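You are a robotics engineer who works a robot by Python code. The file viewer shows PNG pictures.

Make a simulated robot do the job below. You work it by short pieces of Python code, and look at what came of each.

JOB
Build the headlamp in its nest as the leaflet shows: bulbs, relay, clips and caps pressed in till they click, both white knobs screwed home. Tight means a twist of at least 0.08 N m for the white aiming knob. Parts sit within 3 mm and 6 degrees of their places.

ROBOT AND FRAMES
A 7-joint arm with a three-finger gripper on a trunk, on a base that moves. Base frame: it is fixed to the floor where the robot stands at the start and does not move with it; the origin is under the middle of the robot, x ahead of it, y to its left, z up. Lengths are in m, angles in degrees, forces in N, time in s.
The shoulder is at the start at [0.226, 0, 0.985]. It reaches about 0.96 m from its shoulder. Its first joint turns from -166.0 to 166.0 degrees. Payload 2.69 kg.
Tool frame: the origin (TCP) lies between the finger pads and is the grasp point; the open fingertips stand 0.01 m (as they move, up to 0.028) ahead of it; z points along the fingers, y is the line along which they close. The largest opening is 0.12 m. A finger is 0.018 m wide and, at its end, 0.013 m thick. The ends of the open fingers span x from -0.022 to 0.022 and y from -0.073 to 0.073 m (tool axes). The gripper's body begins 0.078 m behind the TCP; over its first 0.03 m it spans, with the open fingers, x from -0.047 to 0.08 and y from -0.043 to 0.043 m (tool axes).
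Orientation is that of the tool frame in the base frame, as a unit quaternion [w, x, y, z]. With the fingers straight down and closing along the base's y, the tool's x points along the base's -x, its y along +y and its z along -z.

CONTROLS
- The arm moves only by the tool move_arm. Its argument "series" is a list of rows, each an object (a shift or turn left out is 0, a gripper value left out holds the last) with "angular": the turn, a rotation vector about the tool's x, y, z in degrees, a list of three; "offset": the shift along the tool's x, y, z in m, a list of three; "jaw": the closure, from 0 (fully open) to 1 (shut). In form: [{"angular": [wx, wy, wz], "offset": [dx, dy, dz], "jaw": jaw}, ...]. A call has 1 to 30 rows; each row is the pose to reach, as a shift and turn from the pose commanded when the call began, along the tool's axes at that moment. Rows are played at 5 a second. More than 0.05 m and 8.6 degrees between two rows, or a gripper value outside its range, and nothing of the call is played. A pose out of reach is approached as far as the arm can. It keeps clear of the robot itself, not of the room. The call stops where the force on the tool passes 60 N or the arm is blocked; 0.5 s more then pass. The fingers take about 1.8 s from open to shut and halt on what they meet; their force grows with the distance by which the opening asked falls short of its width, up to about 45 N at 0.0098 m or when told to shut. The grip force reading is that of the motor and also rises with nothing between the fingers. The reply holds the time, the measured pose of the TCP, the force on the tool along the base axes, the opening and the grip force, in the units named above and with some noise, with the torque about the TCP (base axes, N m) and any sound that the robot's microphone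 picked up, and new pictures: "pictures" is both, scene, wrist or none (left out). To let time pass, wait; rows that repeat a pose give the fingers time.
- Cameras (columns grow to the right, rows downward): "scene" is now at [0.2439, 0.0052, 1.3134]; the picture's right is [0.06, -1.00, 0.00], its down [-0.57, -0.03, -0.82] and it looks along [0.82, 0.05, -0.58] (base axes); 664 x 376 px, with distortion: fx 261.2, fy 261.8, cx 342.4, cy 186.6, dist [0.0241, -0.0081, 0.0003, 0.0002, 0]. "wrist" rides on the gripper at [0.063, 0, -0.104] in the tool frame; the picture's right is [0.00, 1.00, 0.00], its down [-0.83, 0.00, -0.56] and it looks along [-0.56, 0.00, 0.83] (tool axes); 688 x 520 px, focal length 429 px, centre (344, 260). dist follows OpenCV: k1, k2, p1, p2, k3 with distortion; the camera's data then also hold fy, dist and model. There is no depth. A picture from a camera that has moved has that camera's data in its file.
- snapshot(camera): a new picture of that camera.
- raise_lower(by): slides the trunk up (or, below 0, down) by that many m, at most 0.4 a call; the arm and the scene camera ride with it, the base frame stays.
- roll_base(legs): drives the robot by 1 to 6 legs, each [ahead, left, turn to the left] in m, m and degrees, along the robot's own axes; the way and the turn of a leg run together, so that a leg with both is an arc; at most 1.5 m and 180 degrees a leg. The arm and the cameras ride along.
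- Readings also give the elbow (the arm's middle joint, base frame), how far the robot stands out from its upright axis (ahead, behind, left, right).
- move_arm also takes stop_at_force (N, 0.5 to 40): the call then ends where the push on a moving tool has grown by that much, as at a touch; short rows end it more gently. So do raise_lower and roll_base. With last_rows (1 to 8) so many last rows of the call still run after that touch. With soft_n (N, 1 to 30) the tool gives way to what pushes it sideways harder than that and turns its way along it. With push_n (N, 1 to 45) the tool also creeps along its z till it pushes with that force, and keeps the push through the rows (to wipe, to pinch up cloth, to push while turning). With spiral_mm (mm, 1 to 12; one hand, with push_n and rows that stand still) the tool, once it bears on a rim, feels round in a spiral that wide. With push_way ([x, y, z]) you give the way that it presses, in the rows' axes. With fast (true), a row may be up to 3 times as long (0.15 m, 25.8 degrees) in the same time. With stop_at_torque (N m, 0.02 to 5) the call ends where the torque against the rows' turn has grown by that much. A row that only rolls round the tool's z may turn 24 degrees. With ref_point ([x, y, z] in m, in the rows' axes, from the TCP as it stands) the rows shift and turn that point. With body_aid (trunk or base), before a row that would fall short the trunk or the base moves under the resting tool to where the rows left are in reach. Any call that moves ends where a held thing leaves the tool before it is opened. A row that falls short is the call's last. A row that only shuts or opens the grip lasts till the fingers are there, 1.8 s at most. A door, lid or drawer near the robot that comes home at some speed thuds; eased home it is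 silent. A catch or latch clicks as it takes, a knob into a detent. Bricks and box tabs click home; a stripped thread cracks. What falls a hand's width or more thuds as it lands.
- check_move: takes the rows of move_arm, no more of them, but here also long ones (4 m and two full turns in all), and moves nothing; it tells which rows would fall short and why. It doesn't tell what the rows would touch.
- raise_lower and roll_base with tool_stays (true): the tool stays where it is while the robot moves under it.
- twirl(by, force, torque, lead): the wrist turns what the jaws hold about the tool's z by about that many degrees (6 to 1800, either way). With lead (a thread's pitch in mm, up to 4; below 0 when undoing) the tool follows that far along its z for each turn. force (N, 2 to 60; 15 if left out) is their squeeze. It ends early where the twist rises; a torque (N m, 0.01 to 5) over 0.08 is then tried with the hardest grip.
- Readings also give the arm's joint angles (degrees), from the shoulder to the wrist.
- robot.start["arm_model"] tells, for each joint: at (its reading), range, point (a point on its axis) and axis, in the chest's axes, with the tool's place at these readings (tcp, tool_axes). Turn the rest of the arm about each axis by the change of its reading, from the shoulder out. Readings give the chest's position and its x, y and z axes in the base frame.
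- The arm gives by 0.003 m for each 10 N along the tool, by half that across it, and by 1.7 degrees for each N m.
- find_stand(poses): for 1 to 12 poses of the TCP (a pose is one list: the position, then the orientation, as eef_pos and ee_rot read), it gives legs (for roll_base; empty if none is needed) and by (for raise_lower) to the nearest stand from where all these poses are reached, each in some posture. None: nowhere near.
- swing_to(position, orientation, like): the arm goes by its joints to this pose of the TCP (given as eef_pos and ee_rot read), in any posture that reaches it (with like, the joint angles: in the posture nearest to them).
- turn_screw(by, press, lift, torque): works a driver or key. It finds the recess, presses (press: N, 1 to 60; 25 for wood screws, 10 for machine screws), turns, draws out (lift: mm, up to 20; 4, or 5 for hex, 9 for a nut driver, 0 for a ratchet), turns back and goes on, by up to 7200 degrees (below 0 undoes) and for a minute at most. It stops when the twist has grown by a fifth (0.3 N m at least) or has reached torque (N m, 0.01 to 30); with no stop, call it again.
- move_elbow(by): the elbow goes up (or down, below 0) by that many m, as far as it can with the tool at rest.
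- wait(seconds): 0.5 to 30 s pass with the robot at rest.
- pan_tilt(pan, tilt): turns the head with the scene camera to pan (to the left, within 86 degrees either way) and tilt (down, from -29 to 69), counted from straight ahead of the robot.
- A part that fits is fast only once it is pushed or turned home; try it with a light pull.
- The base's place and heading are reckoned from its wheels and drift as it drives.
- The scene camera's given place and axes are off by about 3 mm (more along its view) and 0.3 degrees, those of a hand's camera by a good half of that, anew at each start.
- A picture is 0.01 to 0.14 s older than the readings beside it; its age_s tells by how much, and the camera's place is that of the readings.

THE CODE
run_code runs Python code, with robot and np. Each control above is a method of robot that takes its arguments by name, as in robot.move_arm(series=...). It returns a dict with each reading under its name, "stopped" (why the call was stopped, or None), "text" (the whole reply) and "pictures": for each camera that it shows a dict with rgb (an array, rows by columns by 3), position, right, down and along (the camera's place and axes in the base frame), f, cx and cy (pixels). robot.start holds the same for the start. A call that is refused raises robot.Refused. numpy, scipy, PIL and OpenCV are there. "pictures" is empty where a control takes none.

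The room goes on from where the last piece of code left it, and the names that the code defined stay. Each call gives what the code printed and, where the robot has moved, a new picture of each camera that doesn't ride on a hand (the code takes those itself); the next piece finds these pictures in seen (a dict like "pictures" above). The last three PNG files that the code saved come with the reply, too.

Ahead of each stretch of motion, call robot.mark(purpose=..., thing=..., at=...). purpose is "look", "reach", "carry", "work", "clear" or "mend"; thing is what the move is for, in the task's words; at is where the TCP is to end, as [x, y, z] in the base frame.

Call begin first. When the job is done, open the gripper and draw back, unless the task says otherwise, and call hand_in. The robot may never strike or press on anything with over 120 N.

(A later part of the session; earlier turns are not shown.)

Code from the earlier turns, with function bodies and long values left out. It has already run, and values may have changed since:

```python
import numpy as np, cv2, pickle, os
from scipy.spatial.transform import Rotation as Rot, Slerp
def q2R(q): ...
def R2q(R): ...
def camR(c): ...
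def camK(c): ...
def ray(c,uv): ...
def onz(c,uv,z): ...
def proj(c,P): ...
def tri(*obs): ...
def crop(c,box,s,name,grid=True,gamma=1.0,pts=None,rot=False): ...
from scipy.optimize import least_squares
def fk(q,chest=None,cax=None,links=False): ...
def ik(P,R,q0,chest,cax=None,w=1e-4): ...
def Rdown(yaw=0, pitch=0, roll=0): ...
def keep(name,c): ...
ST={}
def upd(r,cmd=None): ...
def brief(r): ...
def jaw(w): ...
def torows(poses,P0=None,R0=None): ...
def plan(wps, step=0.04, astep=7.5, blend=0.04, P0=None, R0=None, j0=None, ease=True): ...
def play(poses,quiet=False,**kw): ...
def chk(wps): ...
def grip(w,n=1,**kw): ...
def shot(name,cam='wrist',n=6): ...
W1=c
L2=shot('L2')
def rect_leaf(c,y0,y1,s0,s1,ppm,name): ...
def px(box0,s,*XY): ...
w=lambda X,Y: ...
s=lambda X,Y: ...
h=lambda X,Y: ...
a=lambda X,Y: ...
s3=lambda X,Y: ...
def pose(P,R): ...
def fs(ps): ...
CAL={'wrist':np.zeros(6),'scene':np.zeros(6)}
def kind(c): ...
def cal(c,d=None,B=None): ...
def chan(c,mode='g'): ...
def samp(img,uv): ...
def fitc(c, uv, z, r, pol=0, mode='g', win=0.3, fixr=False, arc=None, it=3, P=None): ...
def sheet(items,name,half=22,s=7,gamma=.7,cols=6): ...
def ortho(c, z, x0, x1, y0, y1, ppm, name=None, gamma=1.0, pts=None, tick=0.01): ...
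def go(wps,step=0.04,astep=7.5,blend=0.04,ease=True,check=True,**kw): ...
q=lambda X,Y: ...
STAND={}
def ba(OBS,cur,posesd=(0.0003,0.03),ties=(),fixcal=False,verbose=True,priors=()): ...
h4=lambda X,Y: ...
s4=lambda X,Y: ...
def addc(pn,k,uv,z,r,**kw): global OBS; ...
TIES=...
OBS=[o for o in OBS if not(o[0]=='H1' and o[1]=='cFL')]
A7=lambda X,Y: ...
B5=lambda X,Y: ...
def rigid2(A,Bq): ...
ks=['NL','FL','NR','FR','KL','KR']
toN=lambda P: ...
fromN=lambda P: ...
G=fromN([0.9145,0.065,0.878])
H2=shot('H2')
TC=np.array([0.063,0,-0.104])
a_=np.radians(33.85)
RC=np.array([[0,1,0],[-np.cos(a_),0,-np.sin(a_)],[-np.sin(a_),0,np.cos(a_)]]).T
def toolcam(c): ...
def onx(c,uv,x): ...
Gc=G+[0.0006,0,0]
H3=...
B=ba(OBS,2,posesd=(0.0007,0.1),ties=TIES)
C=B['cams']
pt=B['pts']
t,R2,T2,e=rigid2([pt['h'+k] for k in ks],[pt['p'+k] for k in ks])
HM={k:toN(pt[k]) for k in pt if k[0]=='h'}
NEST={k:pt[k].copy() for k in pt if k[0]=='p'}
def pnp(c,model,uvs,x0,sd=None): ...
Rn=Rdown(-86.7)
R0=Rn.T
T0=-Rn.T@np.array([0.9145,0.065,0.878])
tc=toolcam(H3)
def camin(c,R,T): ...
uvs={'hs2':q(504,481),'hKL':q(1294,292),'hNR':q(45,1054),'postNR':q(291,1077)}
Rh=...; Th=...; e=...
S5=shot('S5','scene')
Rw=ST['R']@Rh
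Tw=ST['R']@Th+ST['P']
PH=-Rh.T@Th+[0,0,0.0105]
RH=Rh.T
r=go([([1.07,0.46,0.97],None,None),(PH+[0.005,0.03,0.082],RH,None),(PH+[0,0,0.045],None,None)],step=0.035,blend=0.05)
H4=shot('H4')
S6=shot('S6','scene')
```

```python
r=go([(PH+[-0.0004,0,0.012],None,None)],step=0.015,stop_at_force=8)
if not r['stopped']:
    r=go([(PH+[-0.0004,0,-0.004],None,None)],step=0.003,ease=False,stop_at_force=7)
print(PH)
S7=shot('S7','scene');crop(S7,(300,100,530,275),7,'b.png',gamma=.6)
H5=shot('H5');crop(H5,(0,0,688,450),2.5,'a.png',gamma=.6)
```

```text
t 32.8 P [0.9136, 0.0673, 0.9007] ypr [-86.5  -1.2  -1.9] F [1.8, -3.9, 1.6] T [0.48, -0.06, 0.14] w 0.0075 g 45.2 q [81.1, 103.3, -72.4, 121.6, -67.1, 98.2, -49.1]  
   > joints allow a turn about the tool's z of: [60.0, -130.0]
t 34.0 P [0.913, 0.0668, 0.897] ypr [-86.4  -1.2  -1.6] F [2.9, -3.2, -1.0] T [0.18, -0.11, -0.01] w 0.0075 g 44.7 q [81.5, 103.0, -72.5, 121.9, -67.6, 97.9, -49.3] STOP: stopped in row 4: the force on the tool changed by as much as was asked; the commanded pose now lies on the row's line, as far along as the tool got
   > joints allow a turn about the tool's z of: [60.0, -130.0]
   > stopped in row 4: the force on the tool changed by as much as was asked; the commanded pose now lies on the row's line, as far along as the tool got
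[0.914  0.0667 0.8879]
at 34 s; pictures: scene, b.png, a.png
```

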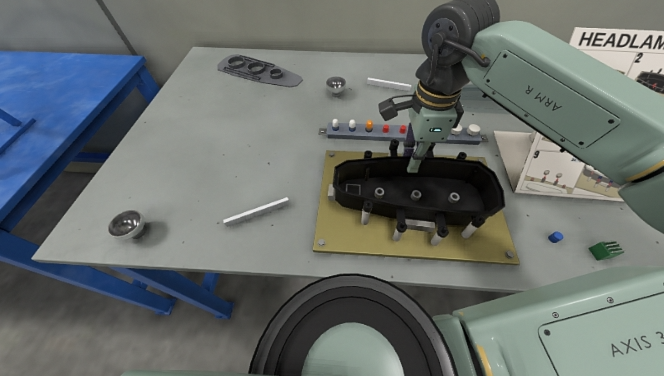

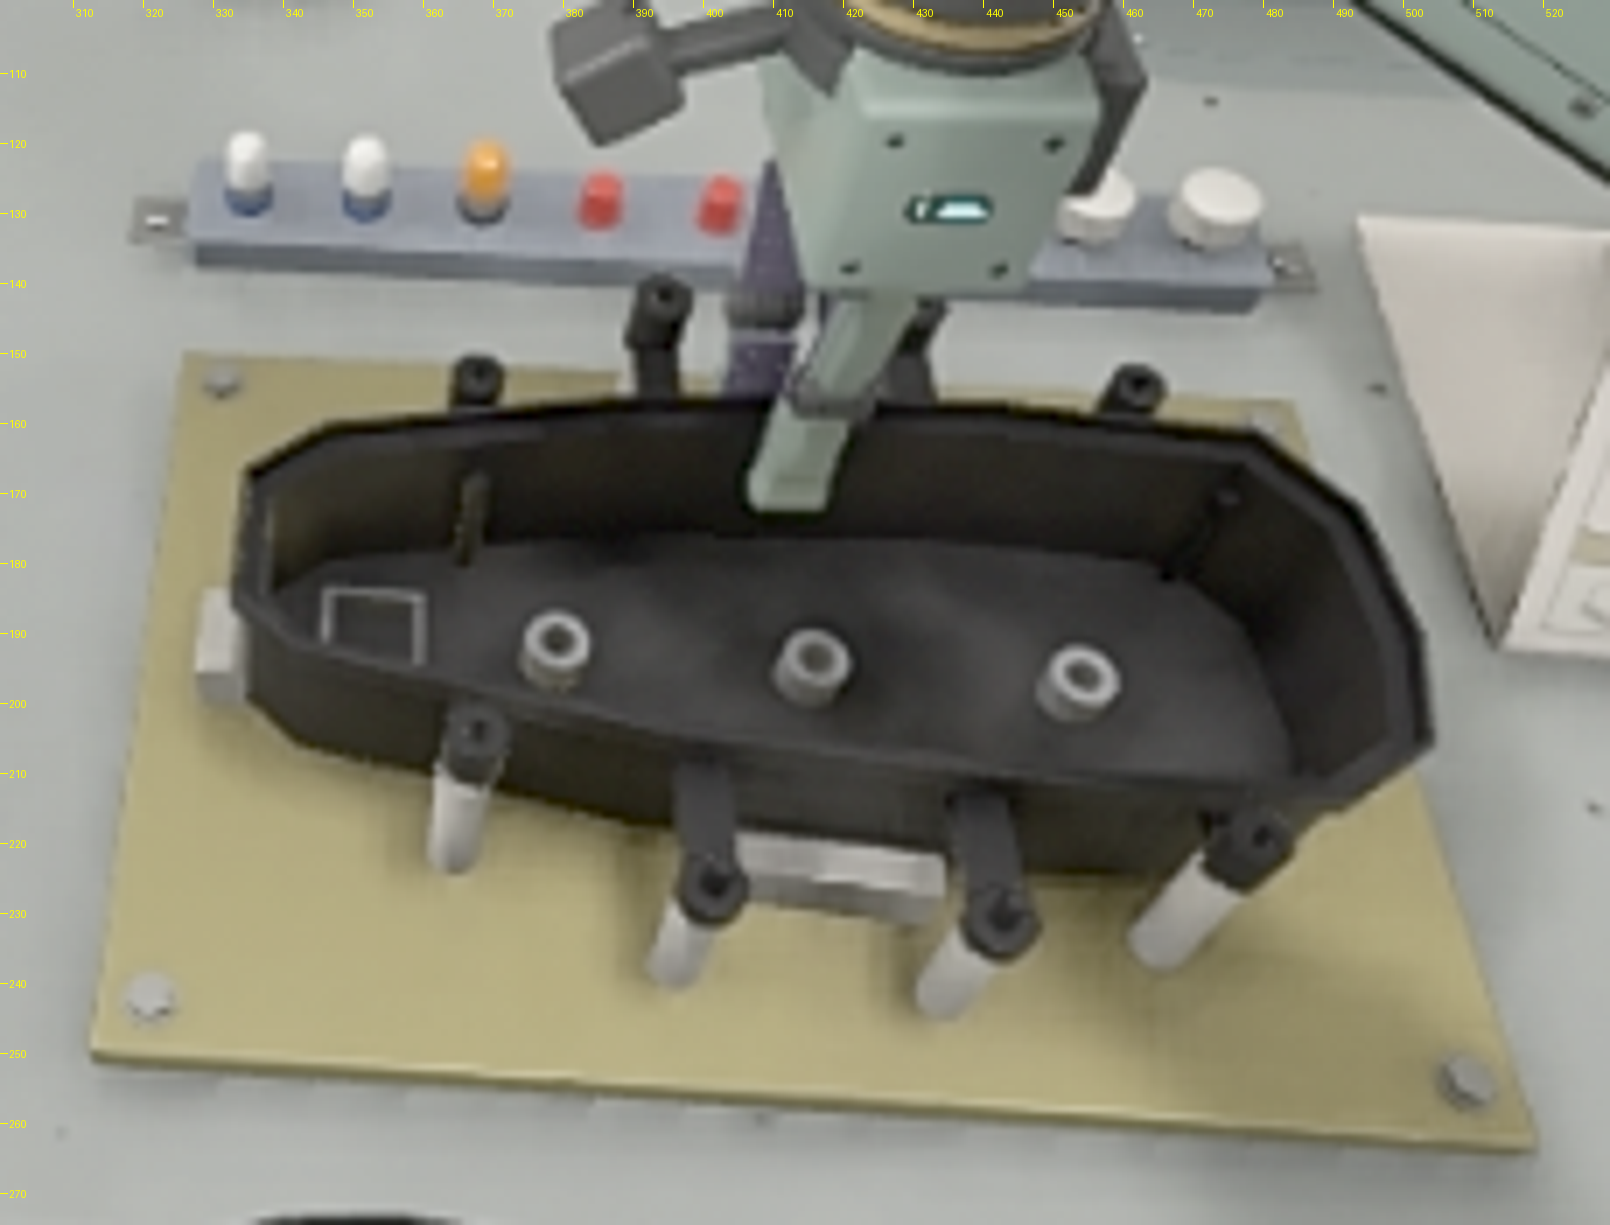

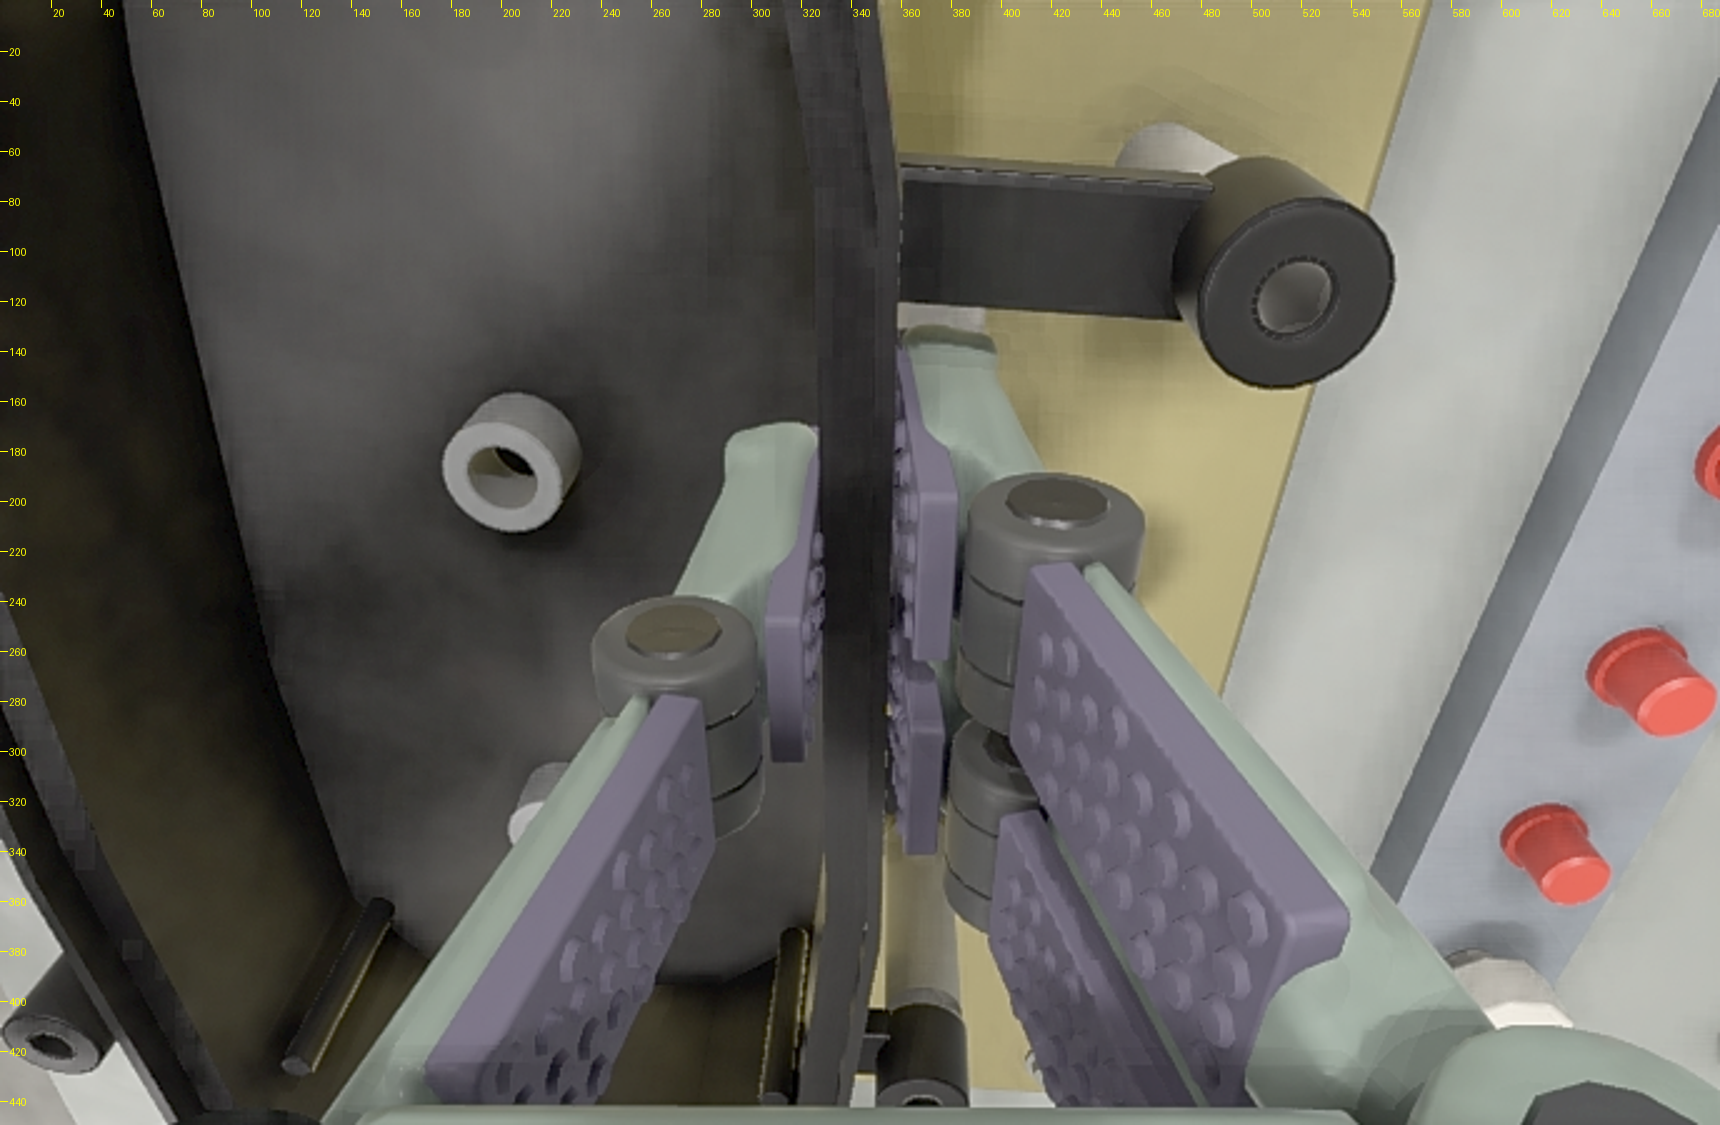

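```python
lib6 = r'''
def play(poses,quiet=False,**kw):
    out=None
    nch=int(np.ceil(len(poses)/30)); m=int(np.ceil(len(poses)/nch))
    for i in range(0,len(poses),m):
        ch=poses[i:i+m]; P0,R0=ST['cP'].copy(),ST['cR'].copy()
        out=robot.move_arm(series=torows(ch),**kw)
        js=[p[2] for p in ch if p[2] is not None]
        if js: ST['jaw']=js[-1]
        Pm=np.array(out['eef_pos']); dev=np.linalg.norm(Pm-ch[-1][0])
        if out['stopped'] and "row's line" in out['stopped']:
            pl=[(P0,R0)]+[(np.array(p[0]),p[1]) for p in ch]; best=None
            for (a,Ra),(b,Rb) in zip(pl[:-1],pl[1:]):
                u=np.clip((Pm-a)@(b-a)/max((b-a)@(b-a),1e-12),0,1); p=a+u*(b-a); d=np.linalg.norm(p-Pm)
                if best is None or d<best[0]: best=(d,p,Slerp([0,1],Rot.from_matrix([Ra,Rb]))(u).as_matrix())
            upd(out,best[1:])
        elif 'push_n' in kw or 'soft_n' in kw: upd(out,(Pm,ch[-1][1] if 'soft_n' not in kw else q2R(out['ee_rot'])))
        elif out['stopped'] or dev>0.012 or 'out of reach' in out['text']: upd(out)
        else: upd(out,ch[-1][:2])
        if out['stopped'] or dev>0.012: break
    if not quiet: brief(out)
    return out
'''
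open('lib6.py','w').write(lib6); exec(lib6)
ST['cP']=np.array([PH[0]-0.0004,PH[1],0.897]);ST['cR']=RH.copy()
tc=toolcam(H5)
uvs={'hs2':q(502,477),'hKL':q(1296,294),'hNR':q(53,1042),'postNR':q(297,1066)}
Rh2,Th2,e=pnp(tc,[HM[k] for k in uvs],list(uvs.values()),(Rh,Th))
for it in range(2):
    cm=camin(tc,Rh2,Th2)
    for k,r_ in(('hs2',0.009),('hKL',0.009),('hNR',0.008),('postNR',0.0025)):
        f=fitc(cm,uvs[k],HM[k][2],r_,mode='s',win=.2); uvs[k]=f['uv']
    Rh2,Th2,e=pnp(tc,[HM[k] for k in uvs],list(uvs.values()),(Rh2,Th2))
print(e,'tool in housing frame: P',-Rh2.T@Th2,'rot vs nominal',Rot.from_matrix(Rh2.T@Rn.T).as_rotvec(degrees=True))
print('housing rot now',Rot.from_matrix(ST['R']@Rh2).as_rotvec(degrees=True))
for p in([0.858,0.22,0.818],[0.858,-0.087,0.818],[0.805,0.06,0.818],[0.915,0.06,0.818]): print(p,ST['R']@(Rh2@np.array(p)+Th2)+ST['P'])
```

```text
[-0.1684 -0.2398  0.0637  0.0344  0.7545 -0.0447 -0.7867  0.2818] tool in housing frame: P [0.9141 0.0669 0.8772] rot vs nominal [-1.2302  2.0408  0.0458]
housing rot now [ 2.3229 -0.3836  0.2652]
[0.858, 0.22, 0.818] [0.8566 0.222  0.8436]
[0.858, -0.087, 0.818] [ 0.858  -0.0848  0.8312]
[0.805, 0.06, 0.818] [0.8043 0.0619 0.8368]
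[0.915, 0.06, 0.818] [0.9143 0.0623 0.8376]
at 34 s; pictures: none, as the robot has not moved
```

```python
PH2=-Rh2.T@Th2+[0.0002,-0.001,0.0105]; RH2=Rh2.T
ps=[(PH2+[0,0,0.0085],Slerp([0,1],Rot.from_matrix([RH,RH2]))(.5).as_matrix(),None),(PH2+[0,0,0.007],RH2,None)]+[(PH2+[0,0,dz],RH2,None) for dz in(0.005,0.003,0.001,-0.001,-0.003)]
r=play(ps,stop_at_force=8)
S7=shot('S7','scene');crop(S7,(300,100,530,275),7,'b.png',gamma=.6)
H5=shot('H5');crop(H5,(0,0,688,450),2.5,'a.png',gamma=.6)
```

```text
t 36.1 P [0.9147, 0.0678, 0.8898] ypr [-86.7   1.1  -2.6] F [-0.3, 0.2, -2.5] T [0.03, 0.01, 0.02] w 0.0075 g 44.8 q [80.3, 103.9, -74.1, 122.3, -68.8, 98.0, -47.8] STOP: stopped in row 7: the force on the tool changed by as much as was asked; the commanded pose now lies on the row's line, as far along as the tool got
   > joints allow a turn about the tool's z of: [60.0, -130.0]
   > stopped in row 7: the force on the tool changed by as much as was asked; the commanded pose now lies on the row's line, as far along as the tool got
at 36 s; pictures: scene, b.png, a.png
```

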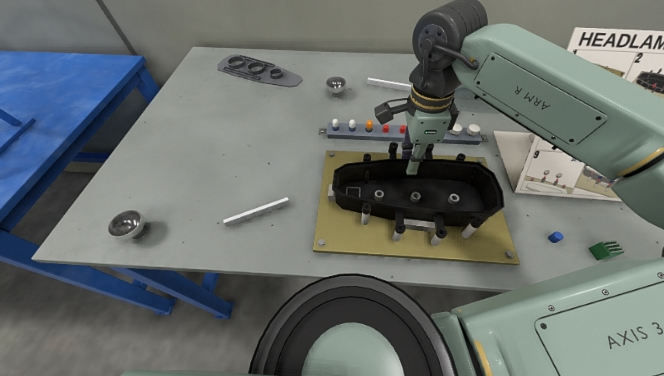

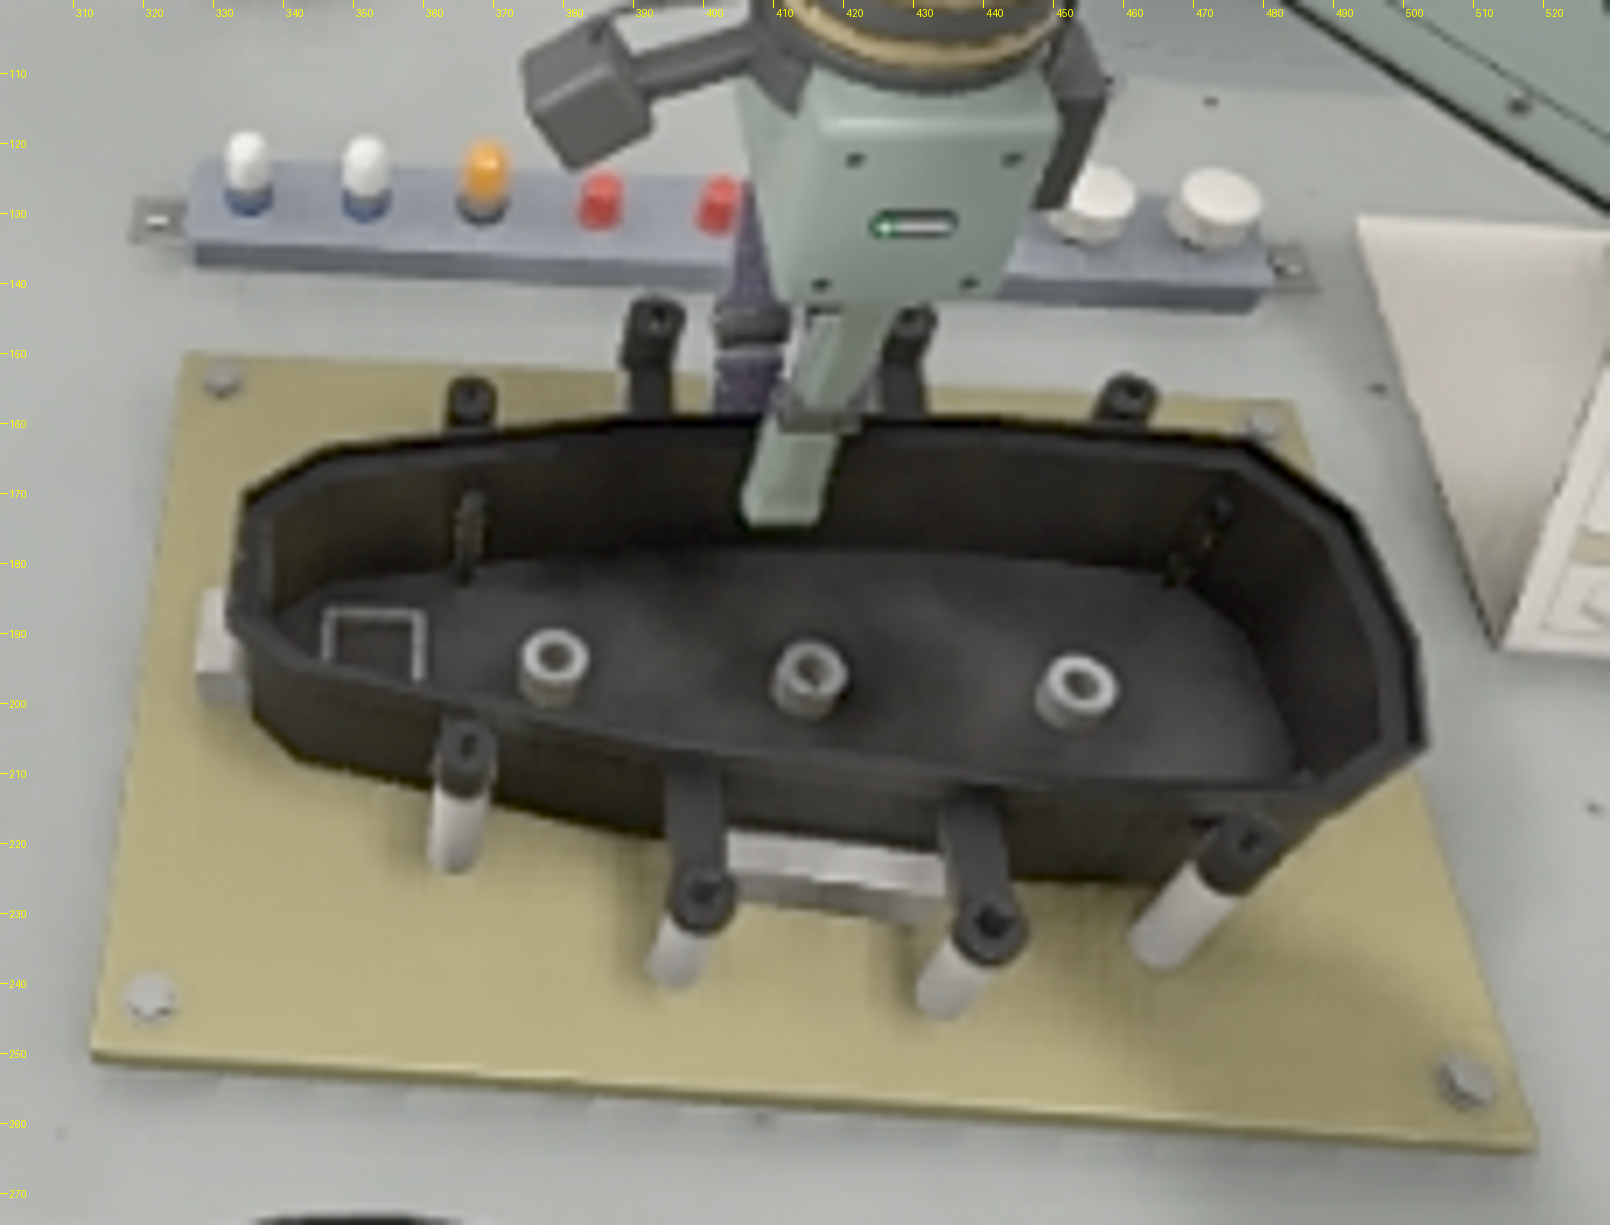

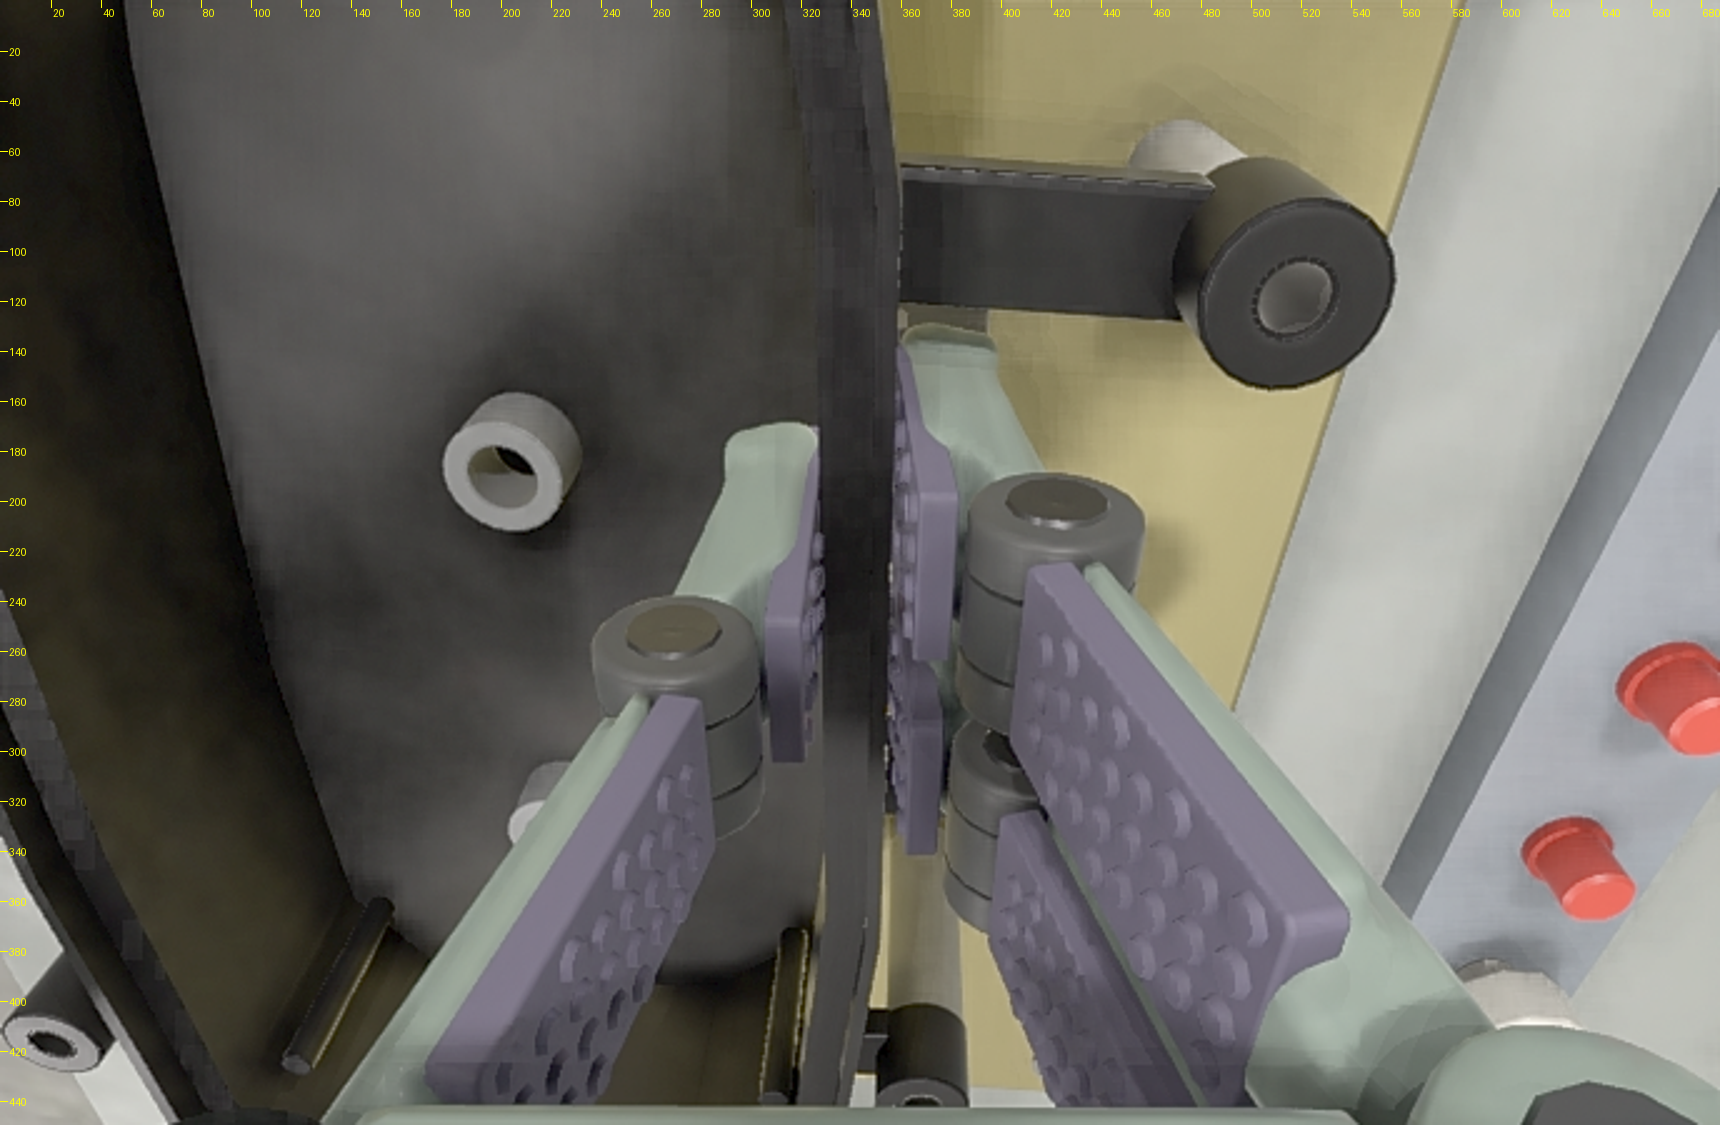

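```python
robot.mark(purpose='clear',thing='housing',at=[0.915,0.067,0.95])
r=grip(0.028)
print({k:pt[k] for k in('c1','c2','c3','c4')})
RK=np.array([pt['c1'][0],pt['c1'][1]]); 
AMB=np.array([RK[0]-0.0001,RK[1]+0.042])
robot.mark(purpose='reach',thing='amber bulb',at=[AMB[0],AMB[1],0.87])
r=go([([0.915,0.067,0.955],Rdown(-88),None),([AMB[0],AMB[1],0.945],Rdown(-90),jaw(0.03)),([AMB[0],AMB[1],0.915],None,None)],step=0.03,blend=0.03)
B1=shot('B1');STAND['B1']=2
crop(B1,(150,0,540,450),3.5,'a.png',gamma=.8)
S8=shot('S8','scene');STAND['S8']=2;crop(S8,(300,100,530,275),7,'b.png',gamma=.6,pts=proj(cal(S8),[v+[0,0,0.0105] for v in HM.values()]))
```

```text
t 36.9 P [0.9146, 0.0671, 0.8906] ypr [-86.7   1.   -2.1] F [-0.9, 0.2, 0.2] T [-0.02, 0.01, 0.01] w 0.0281 g 0.1 q [80.7, 103.8, -73.9, 122.8, -69.0, 97.7, -47.7]  
   > mean force: [-0.14, 0.07, -0.71]
   > joints allow a turn about the tool's z of: [60.0, -130.0]
{'c1': array([1.0573, 0.1119, 0.8445]), 'c2': array([1.0575, 0.0699, 0.8445]), 'c3': array([1.0576, 0.028 , 0.8445]), 'c4': array([ 1.0578, -0.014 ,  0.8445])}
t 39.5 P [1.0574, 0.1561, 0.9158] ypr [-90.   -0.2   0.2] F [-1.0, -0.2, -0.3] T [0.01, -0.04, -0.04] w 0.0297 g 0.0 q [54.4, 108.1, -80.9, 97.3, -70.8, 96.0, -44.3]  
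   > joints allow a turn about the tool's z of: [220.0, -130.0]
at 40 s; pictures: scene, a.png, b.png
```

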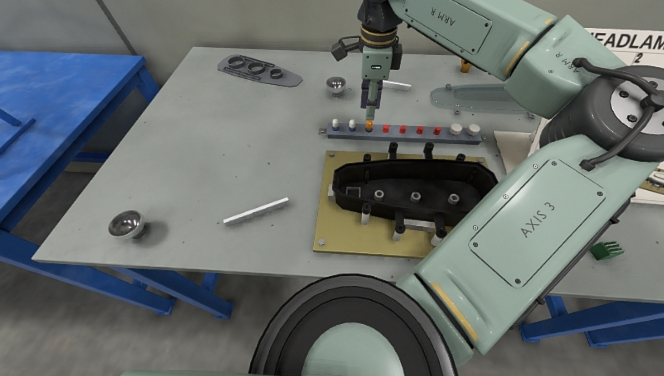

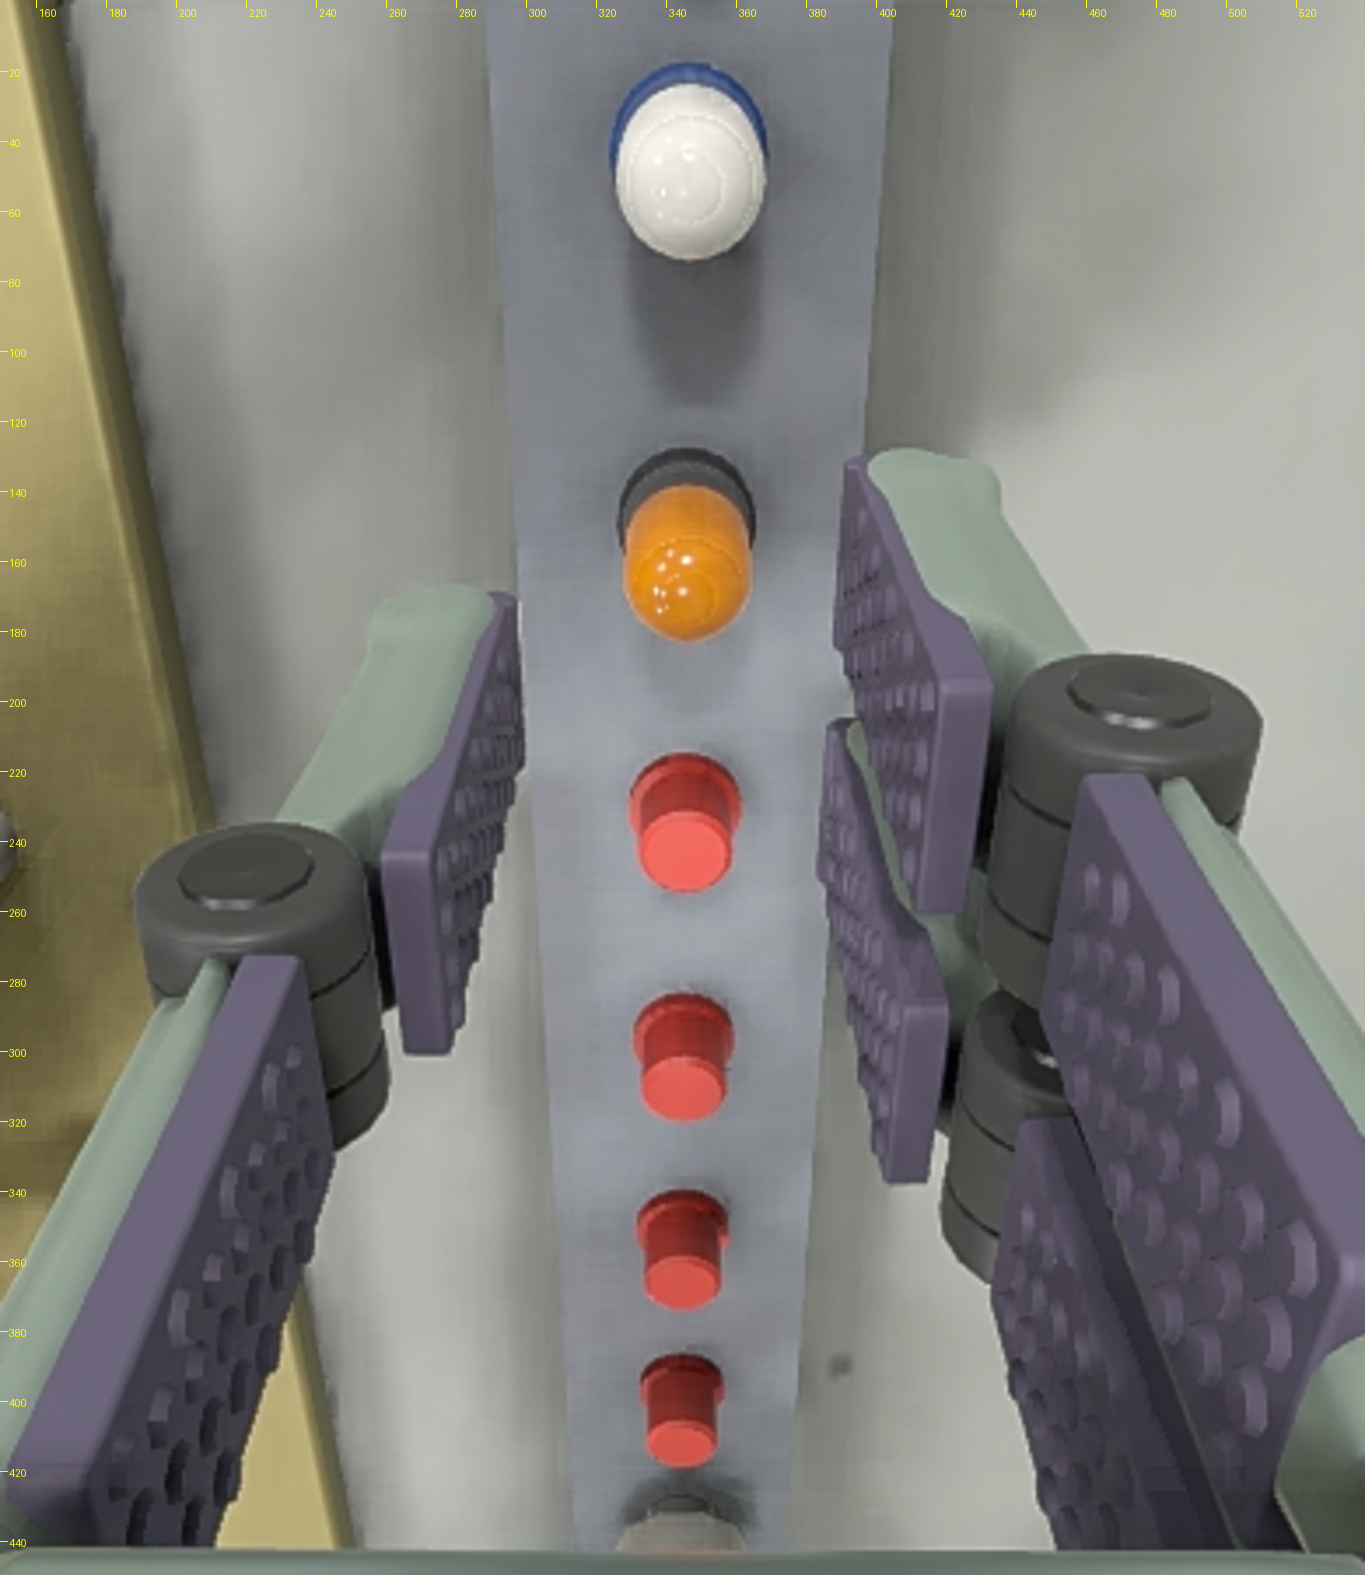

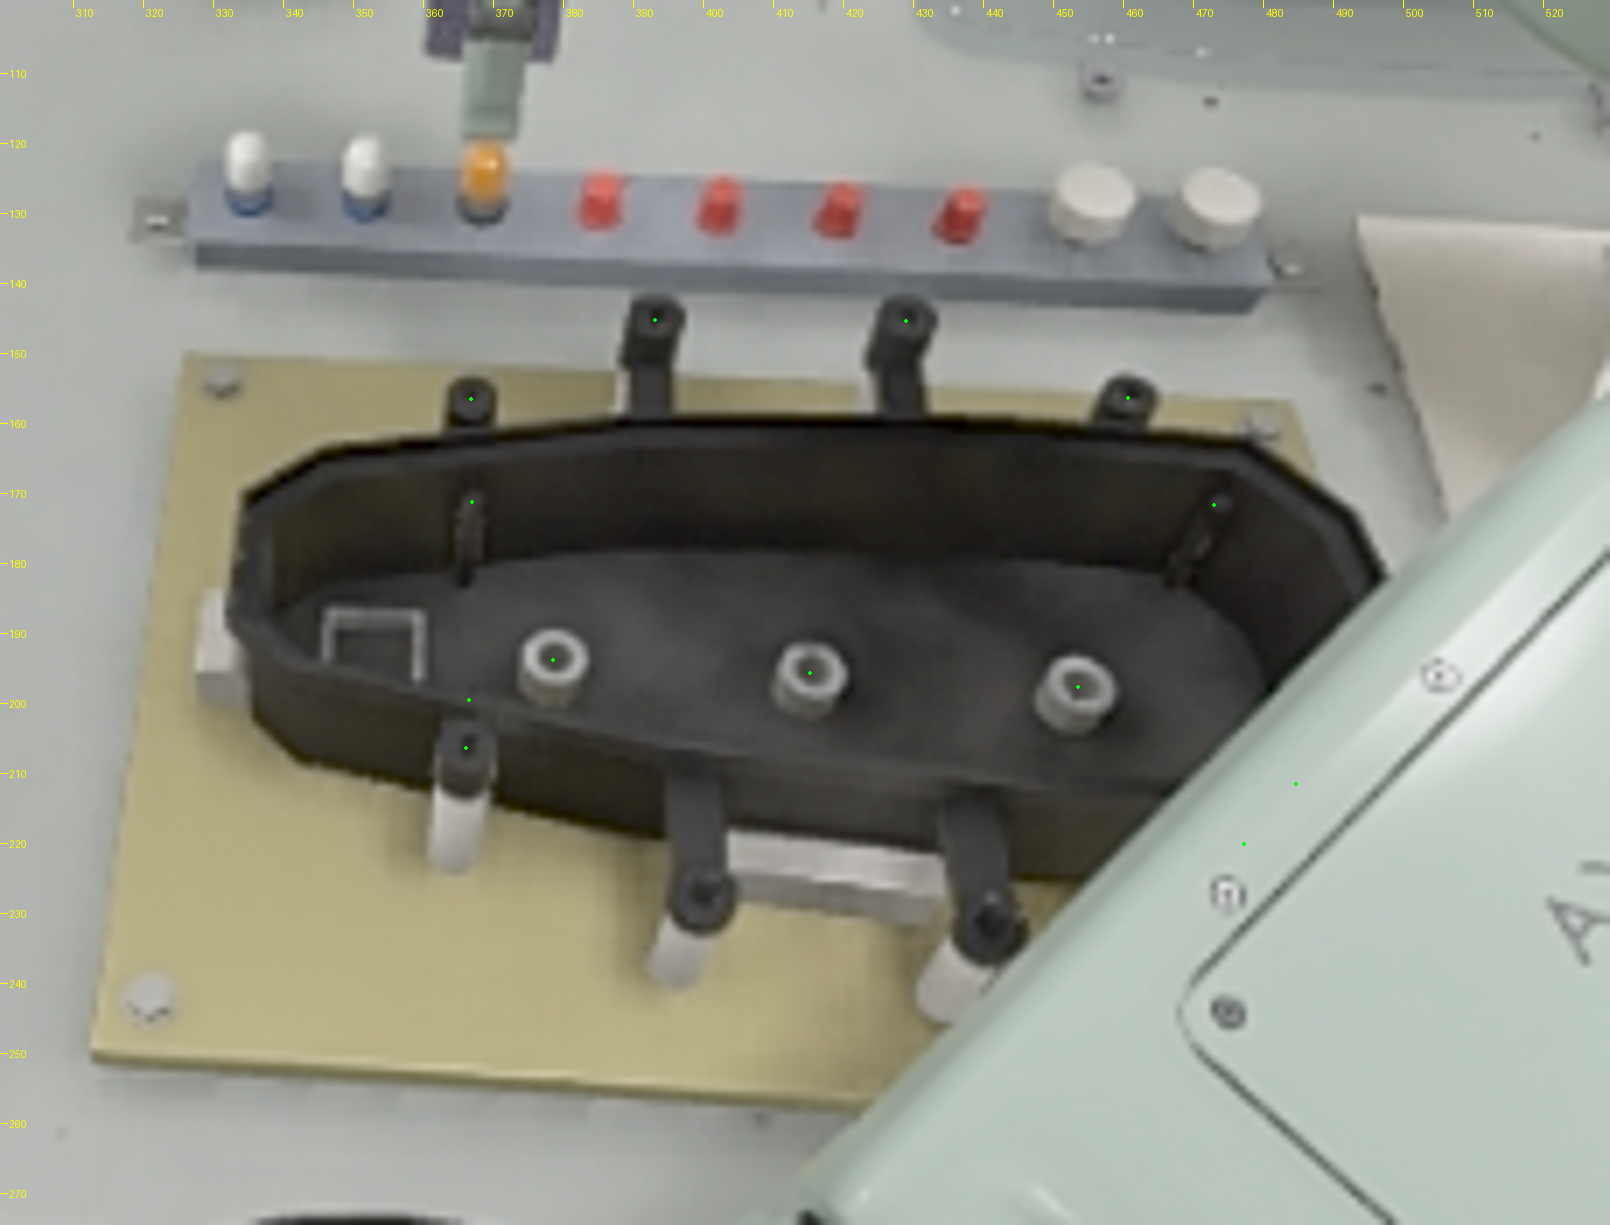

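```python
b=lambda X,Y:px((150,0),3.5,X,Y)
items=[]
for k,uv in dict(c1=b(685,852),c2=b(683,1088),c3=b(682,1281),c4=b(681,1443)).items(): addc('B1',k,uv,0.8445,0.0058,pol=-1,mode='r',win=.2)
B=ba(OBS,2,posesd=(0.0007,0.1),ties=TIES); C=B['cams']; pt=B['pts']
print({k:pt[k] for k in('c1','c2','c3','c4','hs1','hKL','pNL','cFL')})
def onxy(c,uv,xy):
    o,v=ray(c,uv); t=((np.array(xy[:2])-o[:2])@v[:2])/(v[:2]@v[:2]); return o+t*v
c=C['B1']
for z in(0.830,0.832,0.834):
    f=fitc(c,b(685,806),z,0.0075,mode='red',pol=-1,arc=(10,170),win=.2);g=fitc(c,b(687,520),z,0.008,pol=1,arc=(10,170),win=.2);w_=fitc(c,b(688,150),z,0.008,pol=-1,mode='blue',arc=(10,170),win=.2)
    print(z,'clip flange',f['C'],f['r'],'amber collar',g['C'],g['r'],'white',w_['C'],w_['r'])
ay=pt['c1'][1]+0.042; ax=pt['c1'][0]
print('glass bottom near',onxy(c,b(687,486),[ax,ay+0.007]),'far top',onxy(c,b(687,641),[ax,ay-0.005]),'sides',onz(c,b(624,575),0.85),onz(c,b(752,575),0.85))
print('W1 top',onxy(C['W1'],px((60,280),3.6,737,132),[ax+0.004,ay]))
crop(W1,(250,285,350,325),18,'a.png'); crop(L2,(420,345,560,400),12,'b.png',rot=True,grid=False);crop(B1,(310,115,380,260),10,'c.png')
```

```text
B1 c1 [1.0574 0.1114 0.8445] 0.0062 0.22
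B1 c2 [1.057  0.0689 0.8445] 0.0064 0.29
B1 c3 [1.0575 0.0267 0.8445] 0.0066 0.19
B1 c4 [ 1.0576 -0.0153  0.8445] 0.0066 0.18
cost 20.5 n 182 wrist mm [ 0.0798 -0.8903  0.2233] +- [0.8527 1.0801 1.2984] deg [-0.1205  0.1692 -0.1002] +- [0.0996 0.0889 0.0978]
scene [-1.6768 -3.7351 -3.1933] [ 0.1218 -0.2186 -0.1783] {1: array([-0.0006,  0.0026,  0.0011])}
  B1 rms 0.07 worst c2 0.15 dpose [-0.05  0.13  0.45] [ 0.02 -0.02  0.03]
  H1 rms 0.05 worst hFR 0.12 dpose [ 0.69  0.34 -0.03] [-0.05  0.12  0.1 ]
  H2 rms 0.04 worst hFR 0.09 dpose [-0.41 -0.07 -0.66] [-0.02 -0.03 -0.01]
  N1 rms 0.1 worst cNR 0.26 dpose [-0.25  0.21  0.41] [ 0.03 -0.07 -0.11]
  N2 rms 0.15 worst cFR 0.47 dpose [ 0.01 -0.76 -0.35] [-0.01  0.07 -0.04]
  S3 rms 0.12 worst cNR 0.38 dpose [ 0.07 -0.01 -0.03] [0.02 0.01 0.  ]
  S4 rms 0.16 worst c2 0.43 dpose [-0.16 -0.17 -0.03] [-0.   -0.04 -0.02]
  W1 rms 0.15 worst cFR 0.72 dpose [ 0.08 -0.12  0.18] [-0.02  0.01 -0.  ]
{'c1': array([1.0579, 0.1121, 0.845 ]), 'c2': array([1.0577, 0.07  , 0.8451]), 'c3': array([1.0582, 0.028 , 0.8451]), 'c4': array([ 1.0584, -0.0139,  0.845 ]), 'hs1': array([1.0474, 0.5752, 0.8319]), 'hKL': array([1.1316, 0.5232, 0.8758]), 'pNL': array([0.8006, 0.1586, 0.8739]), 'cFL': array([0.9848, 0.2543, 0.829 ])}
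0.83 clip flange [1.058  0.1113 0.83  ] 0.007650747169749584 amber collar [1.0579 0.1534 0.83  ] 0.008643067597371582 white [1.0577 0.1952 0.83  ] 0.008948455146231769
0.832 clip flange [1.058  0.1124 0.832 ] 0.00757364831405421 amber collar [1.0579 0.1541 0.832 ] 0.00855162265012219 white [1.0577 0.1955 0.832 ] 0.008853770926416147
0.834 clip flange [1.058  0.1136 0.834 ] 0.007488583697993434 amber collar [1.0578 0.1548 0.834 ] 0.008460173504748342 white [1.0577 0.1957 0.834 ] 0.008759085619079008
glass bottom near [1.0578 0.1611 0.8422] far top [1.0578 0.1491 0.8602] sides [1.0504 0.153  0.85  ] [1.0655 0.1531 0.85  ]
W1 top [1.0619 0.1542 0.8597]
at 40 s; pictures: a.png, b.png, c.png
```

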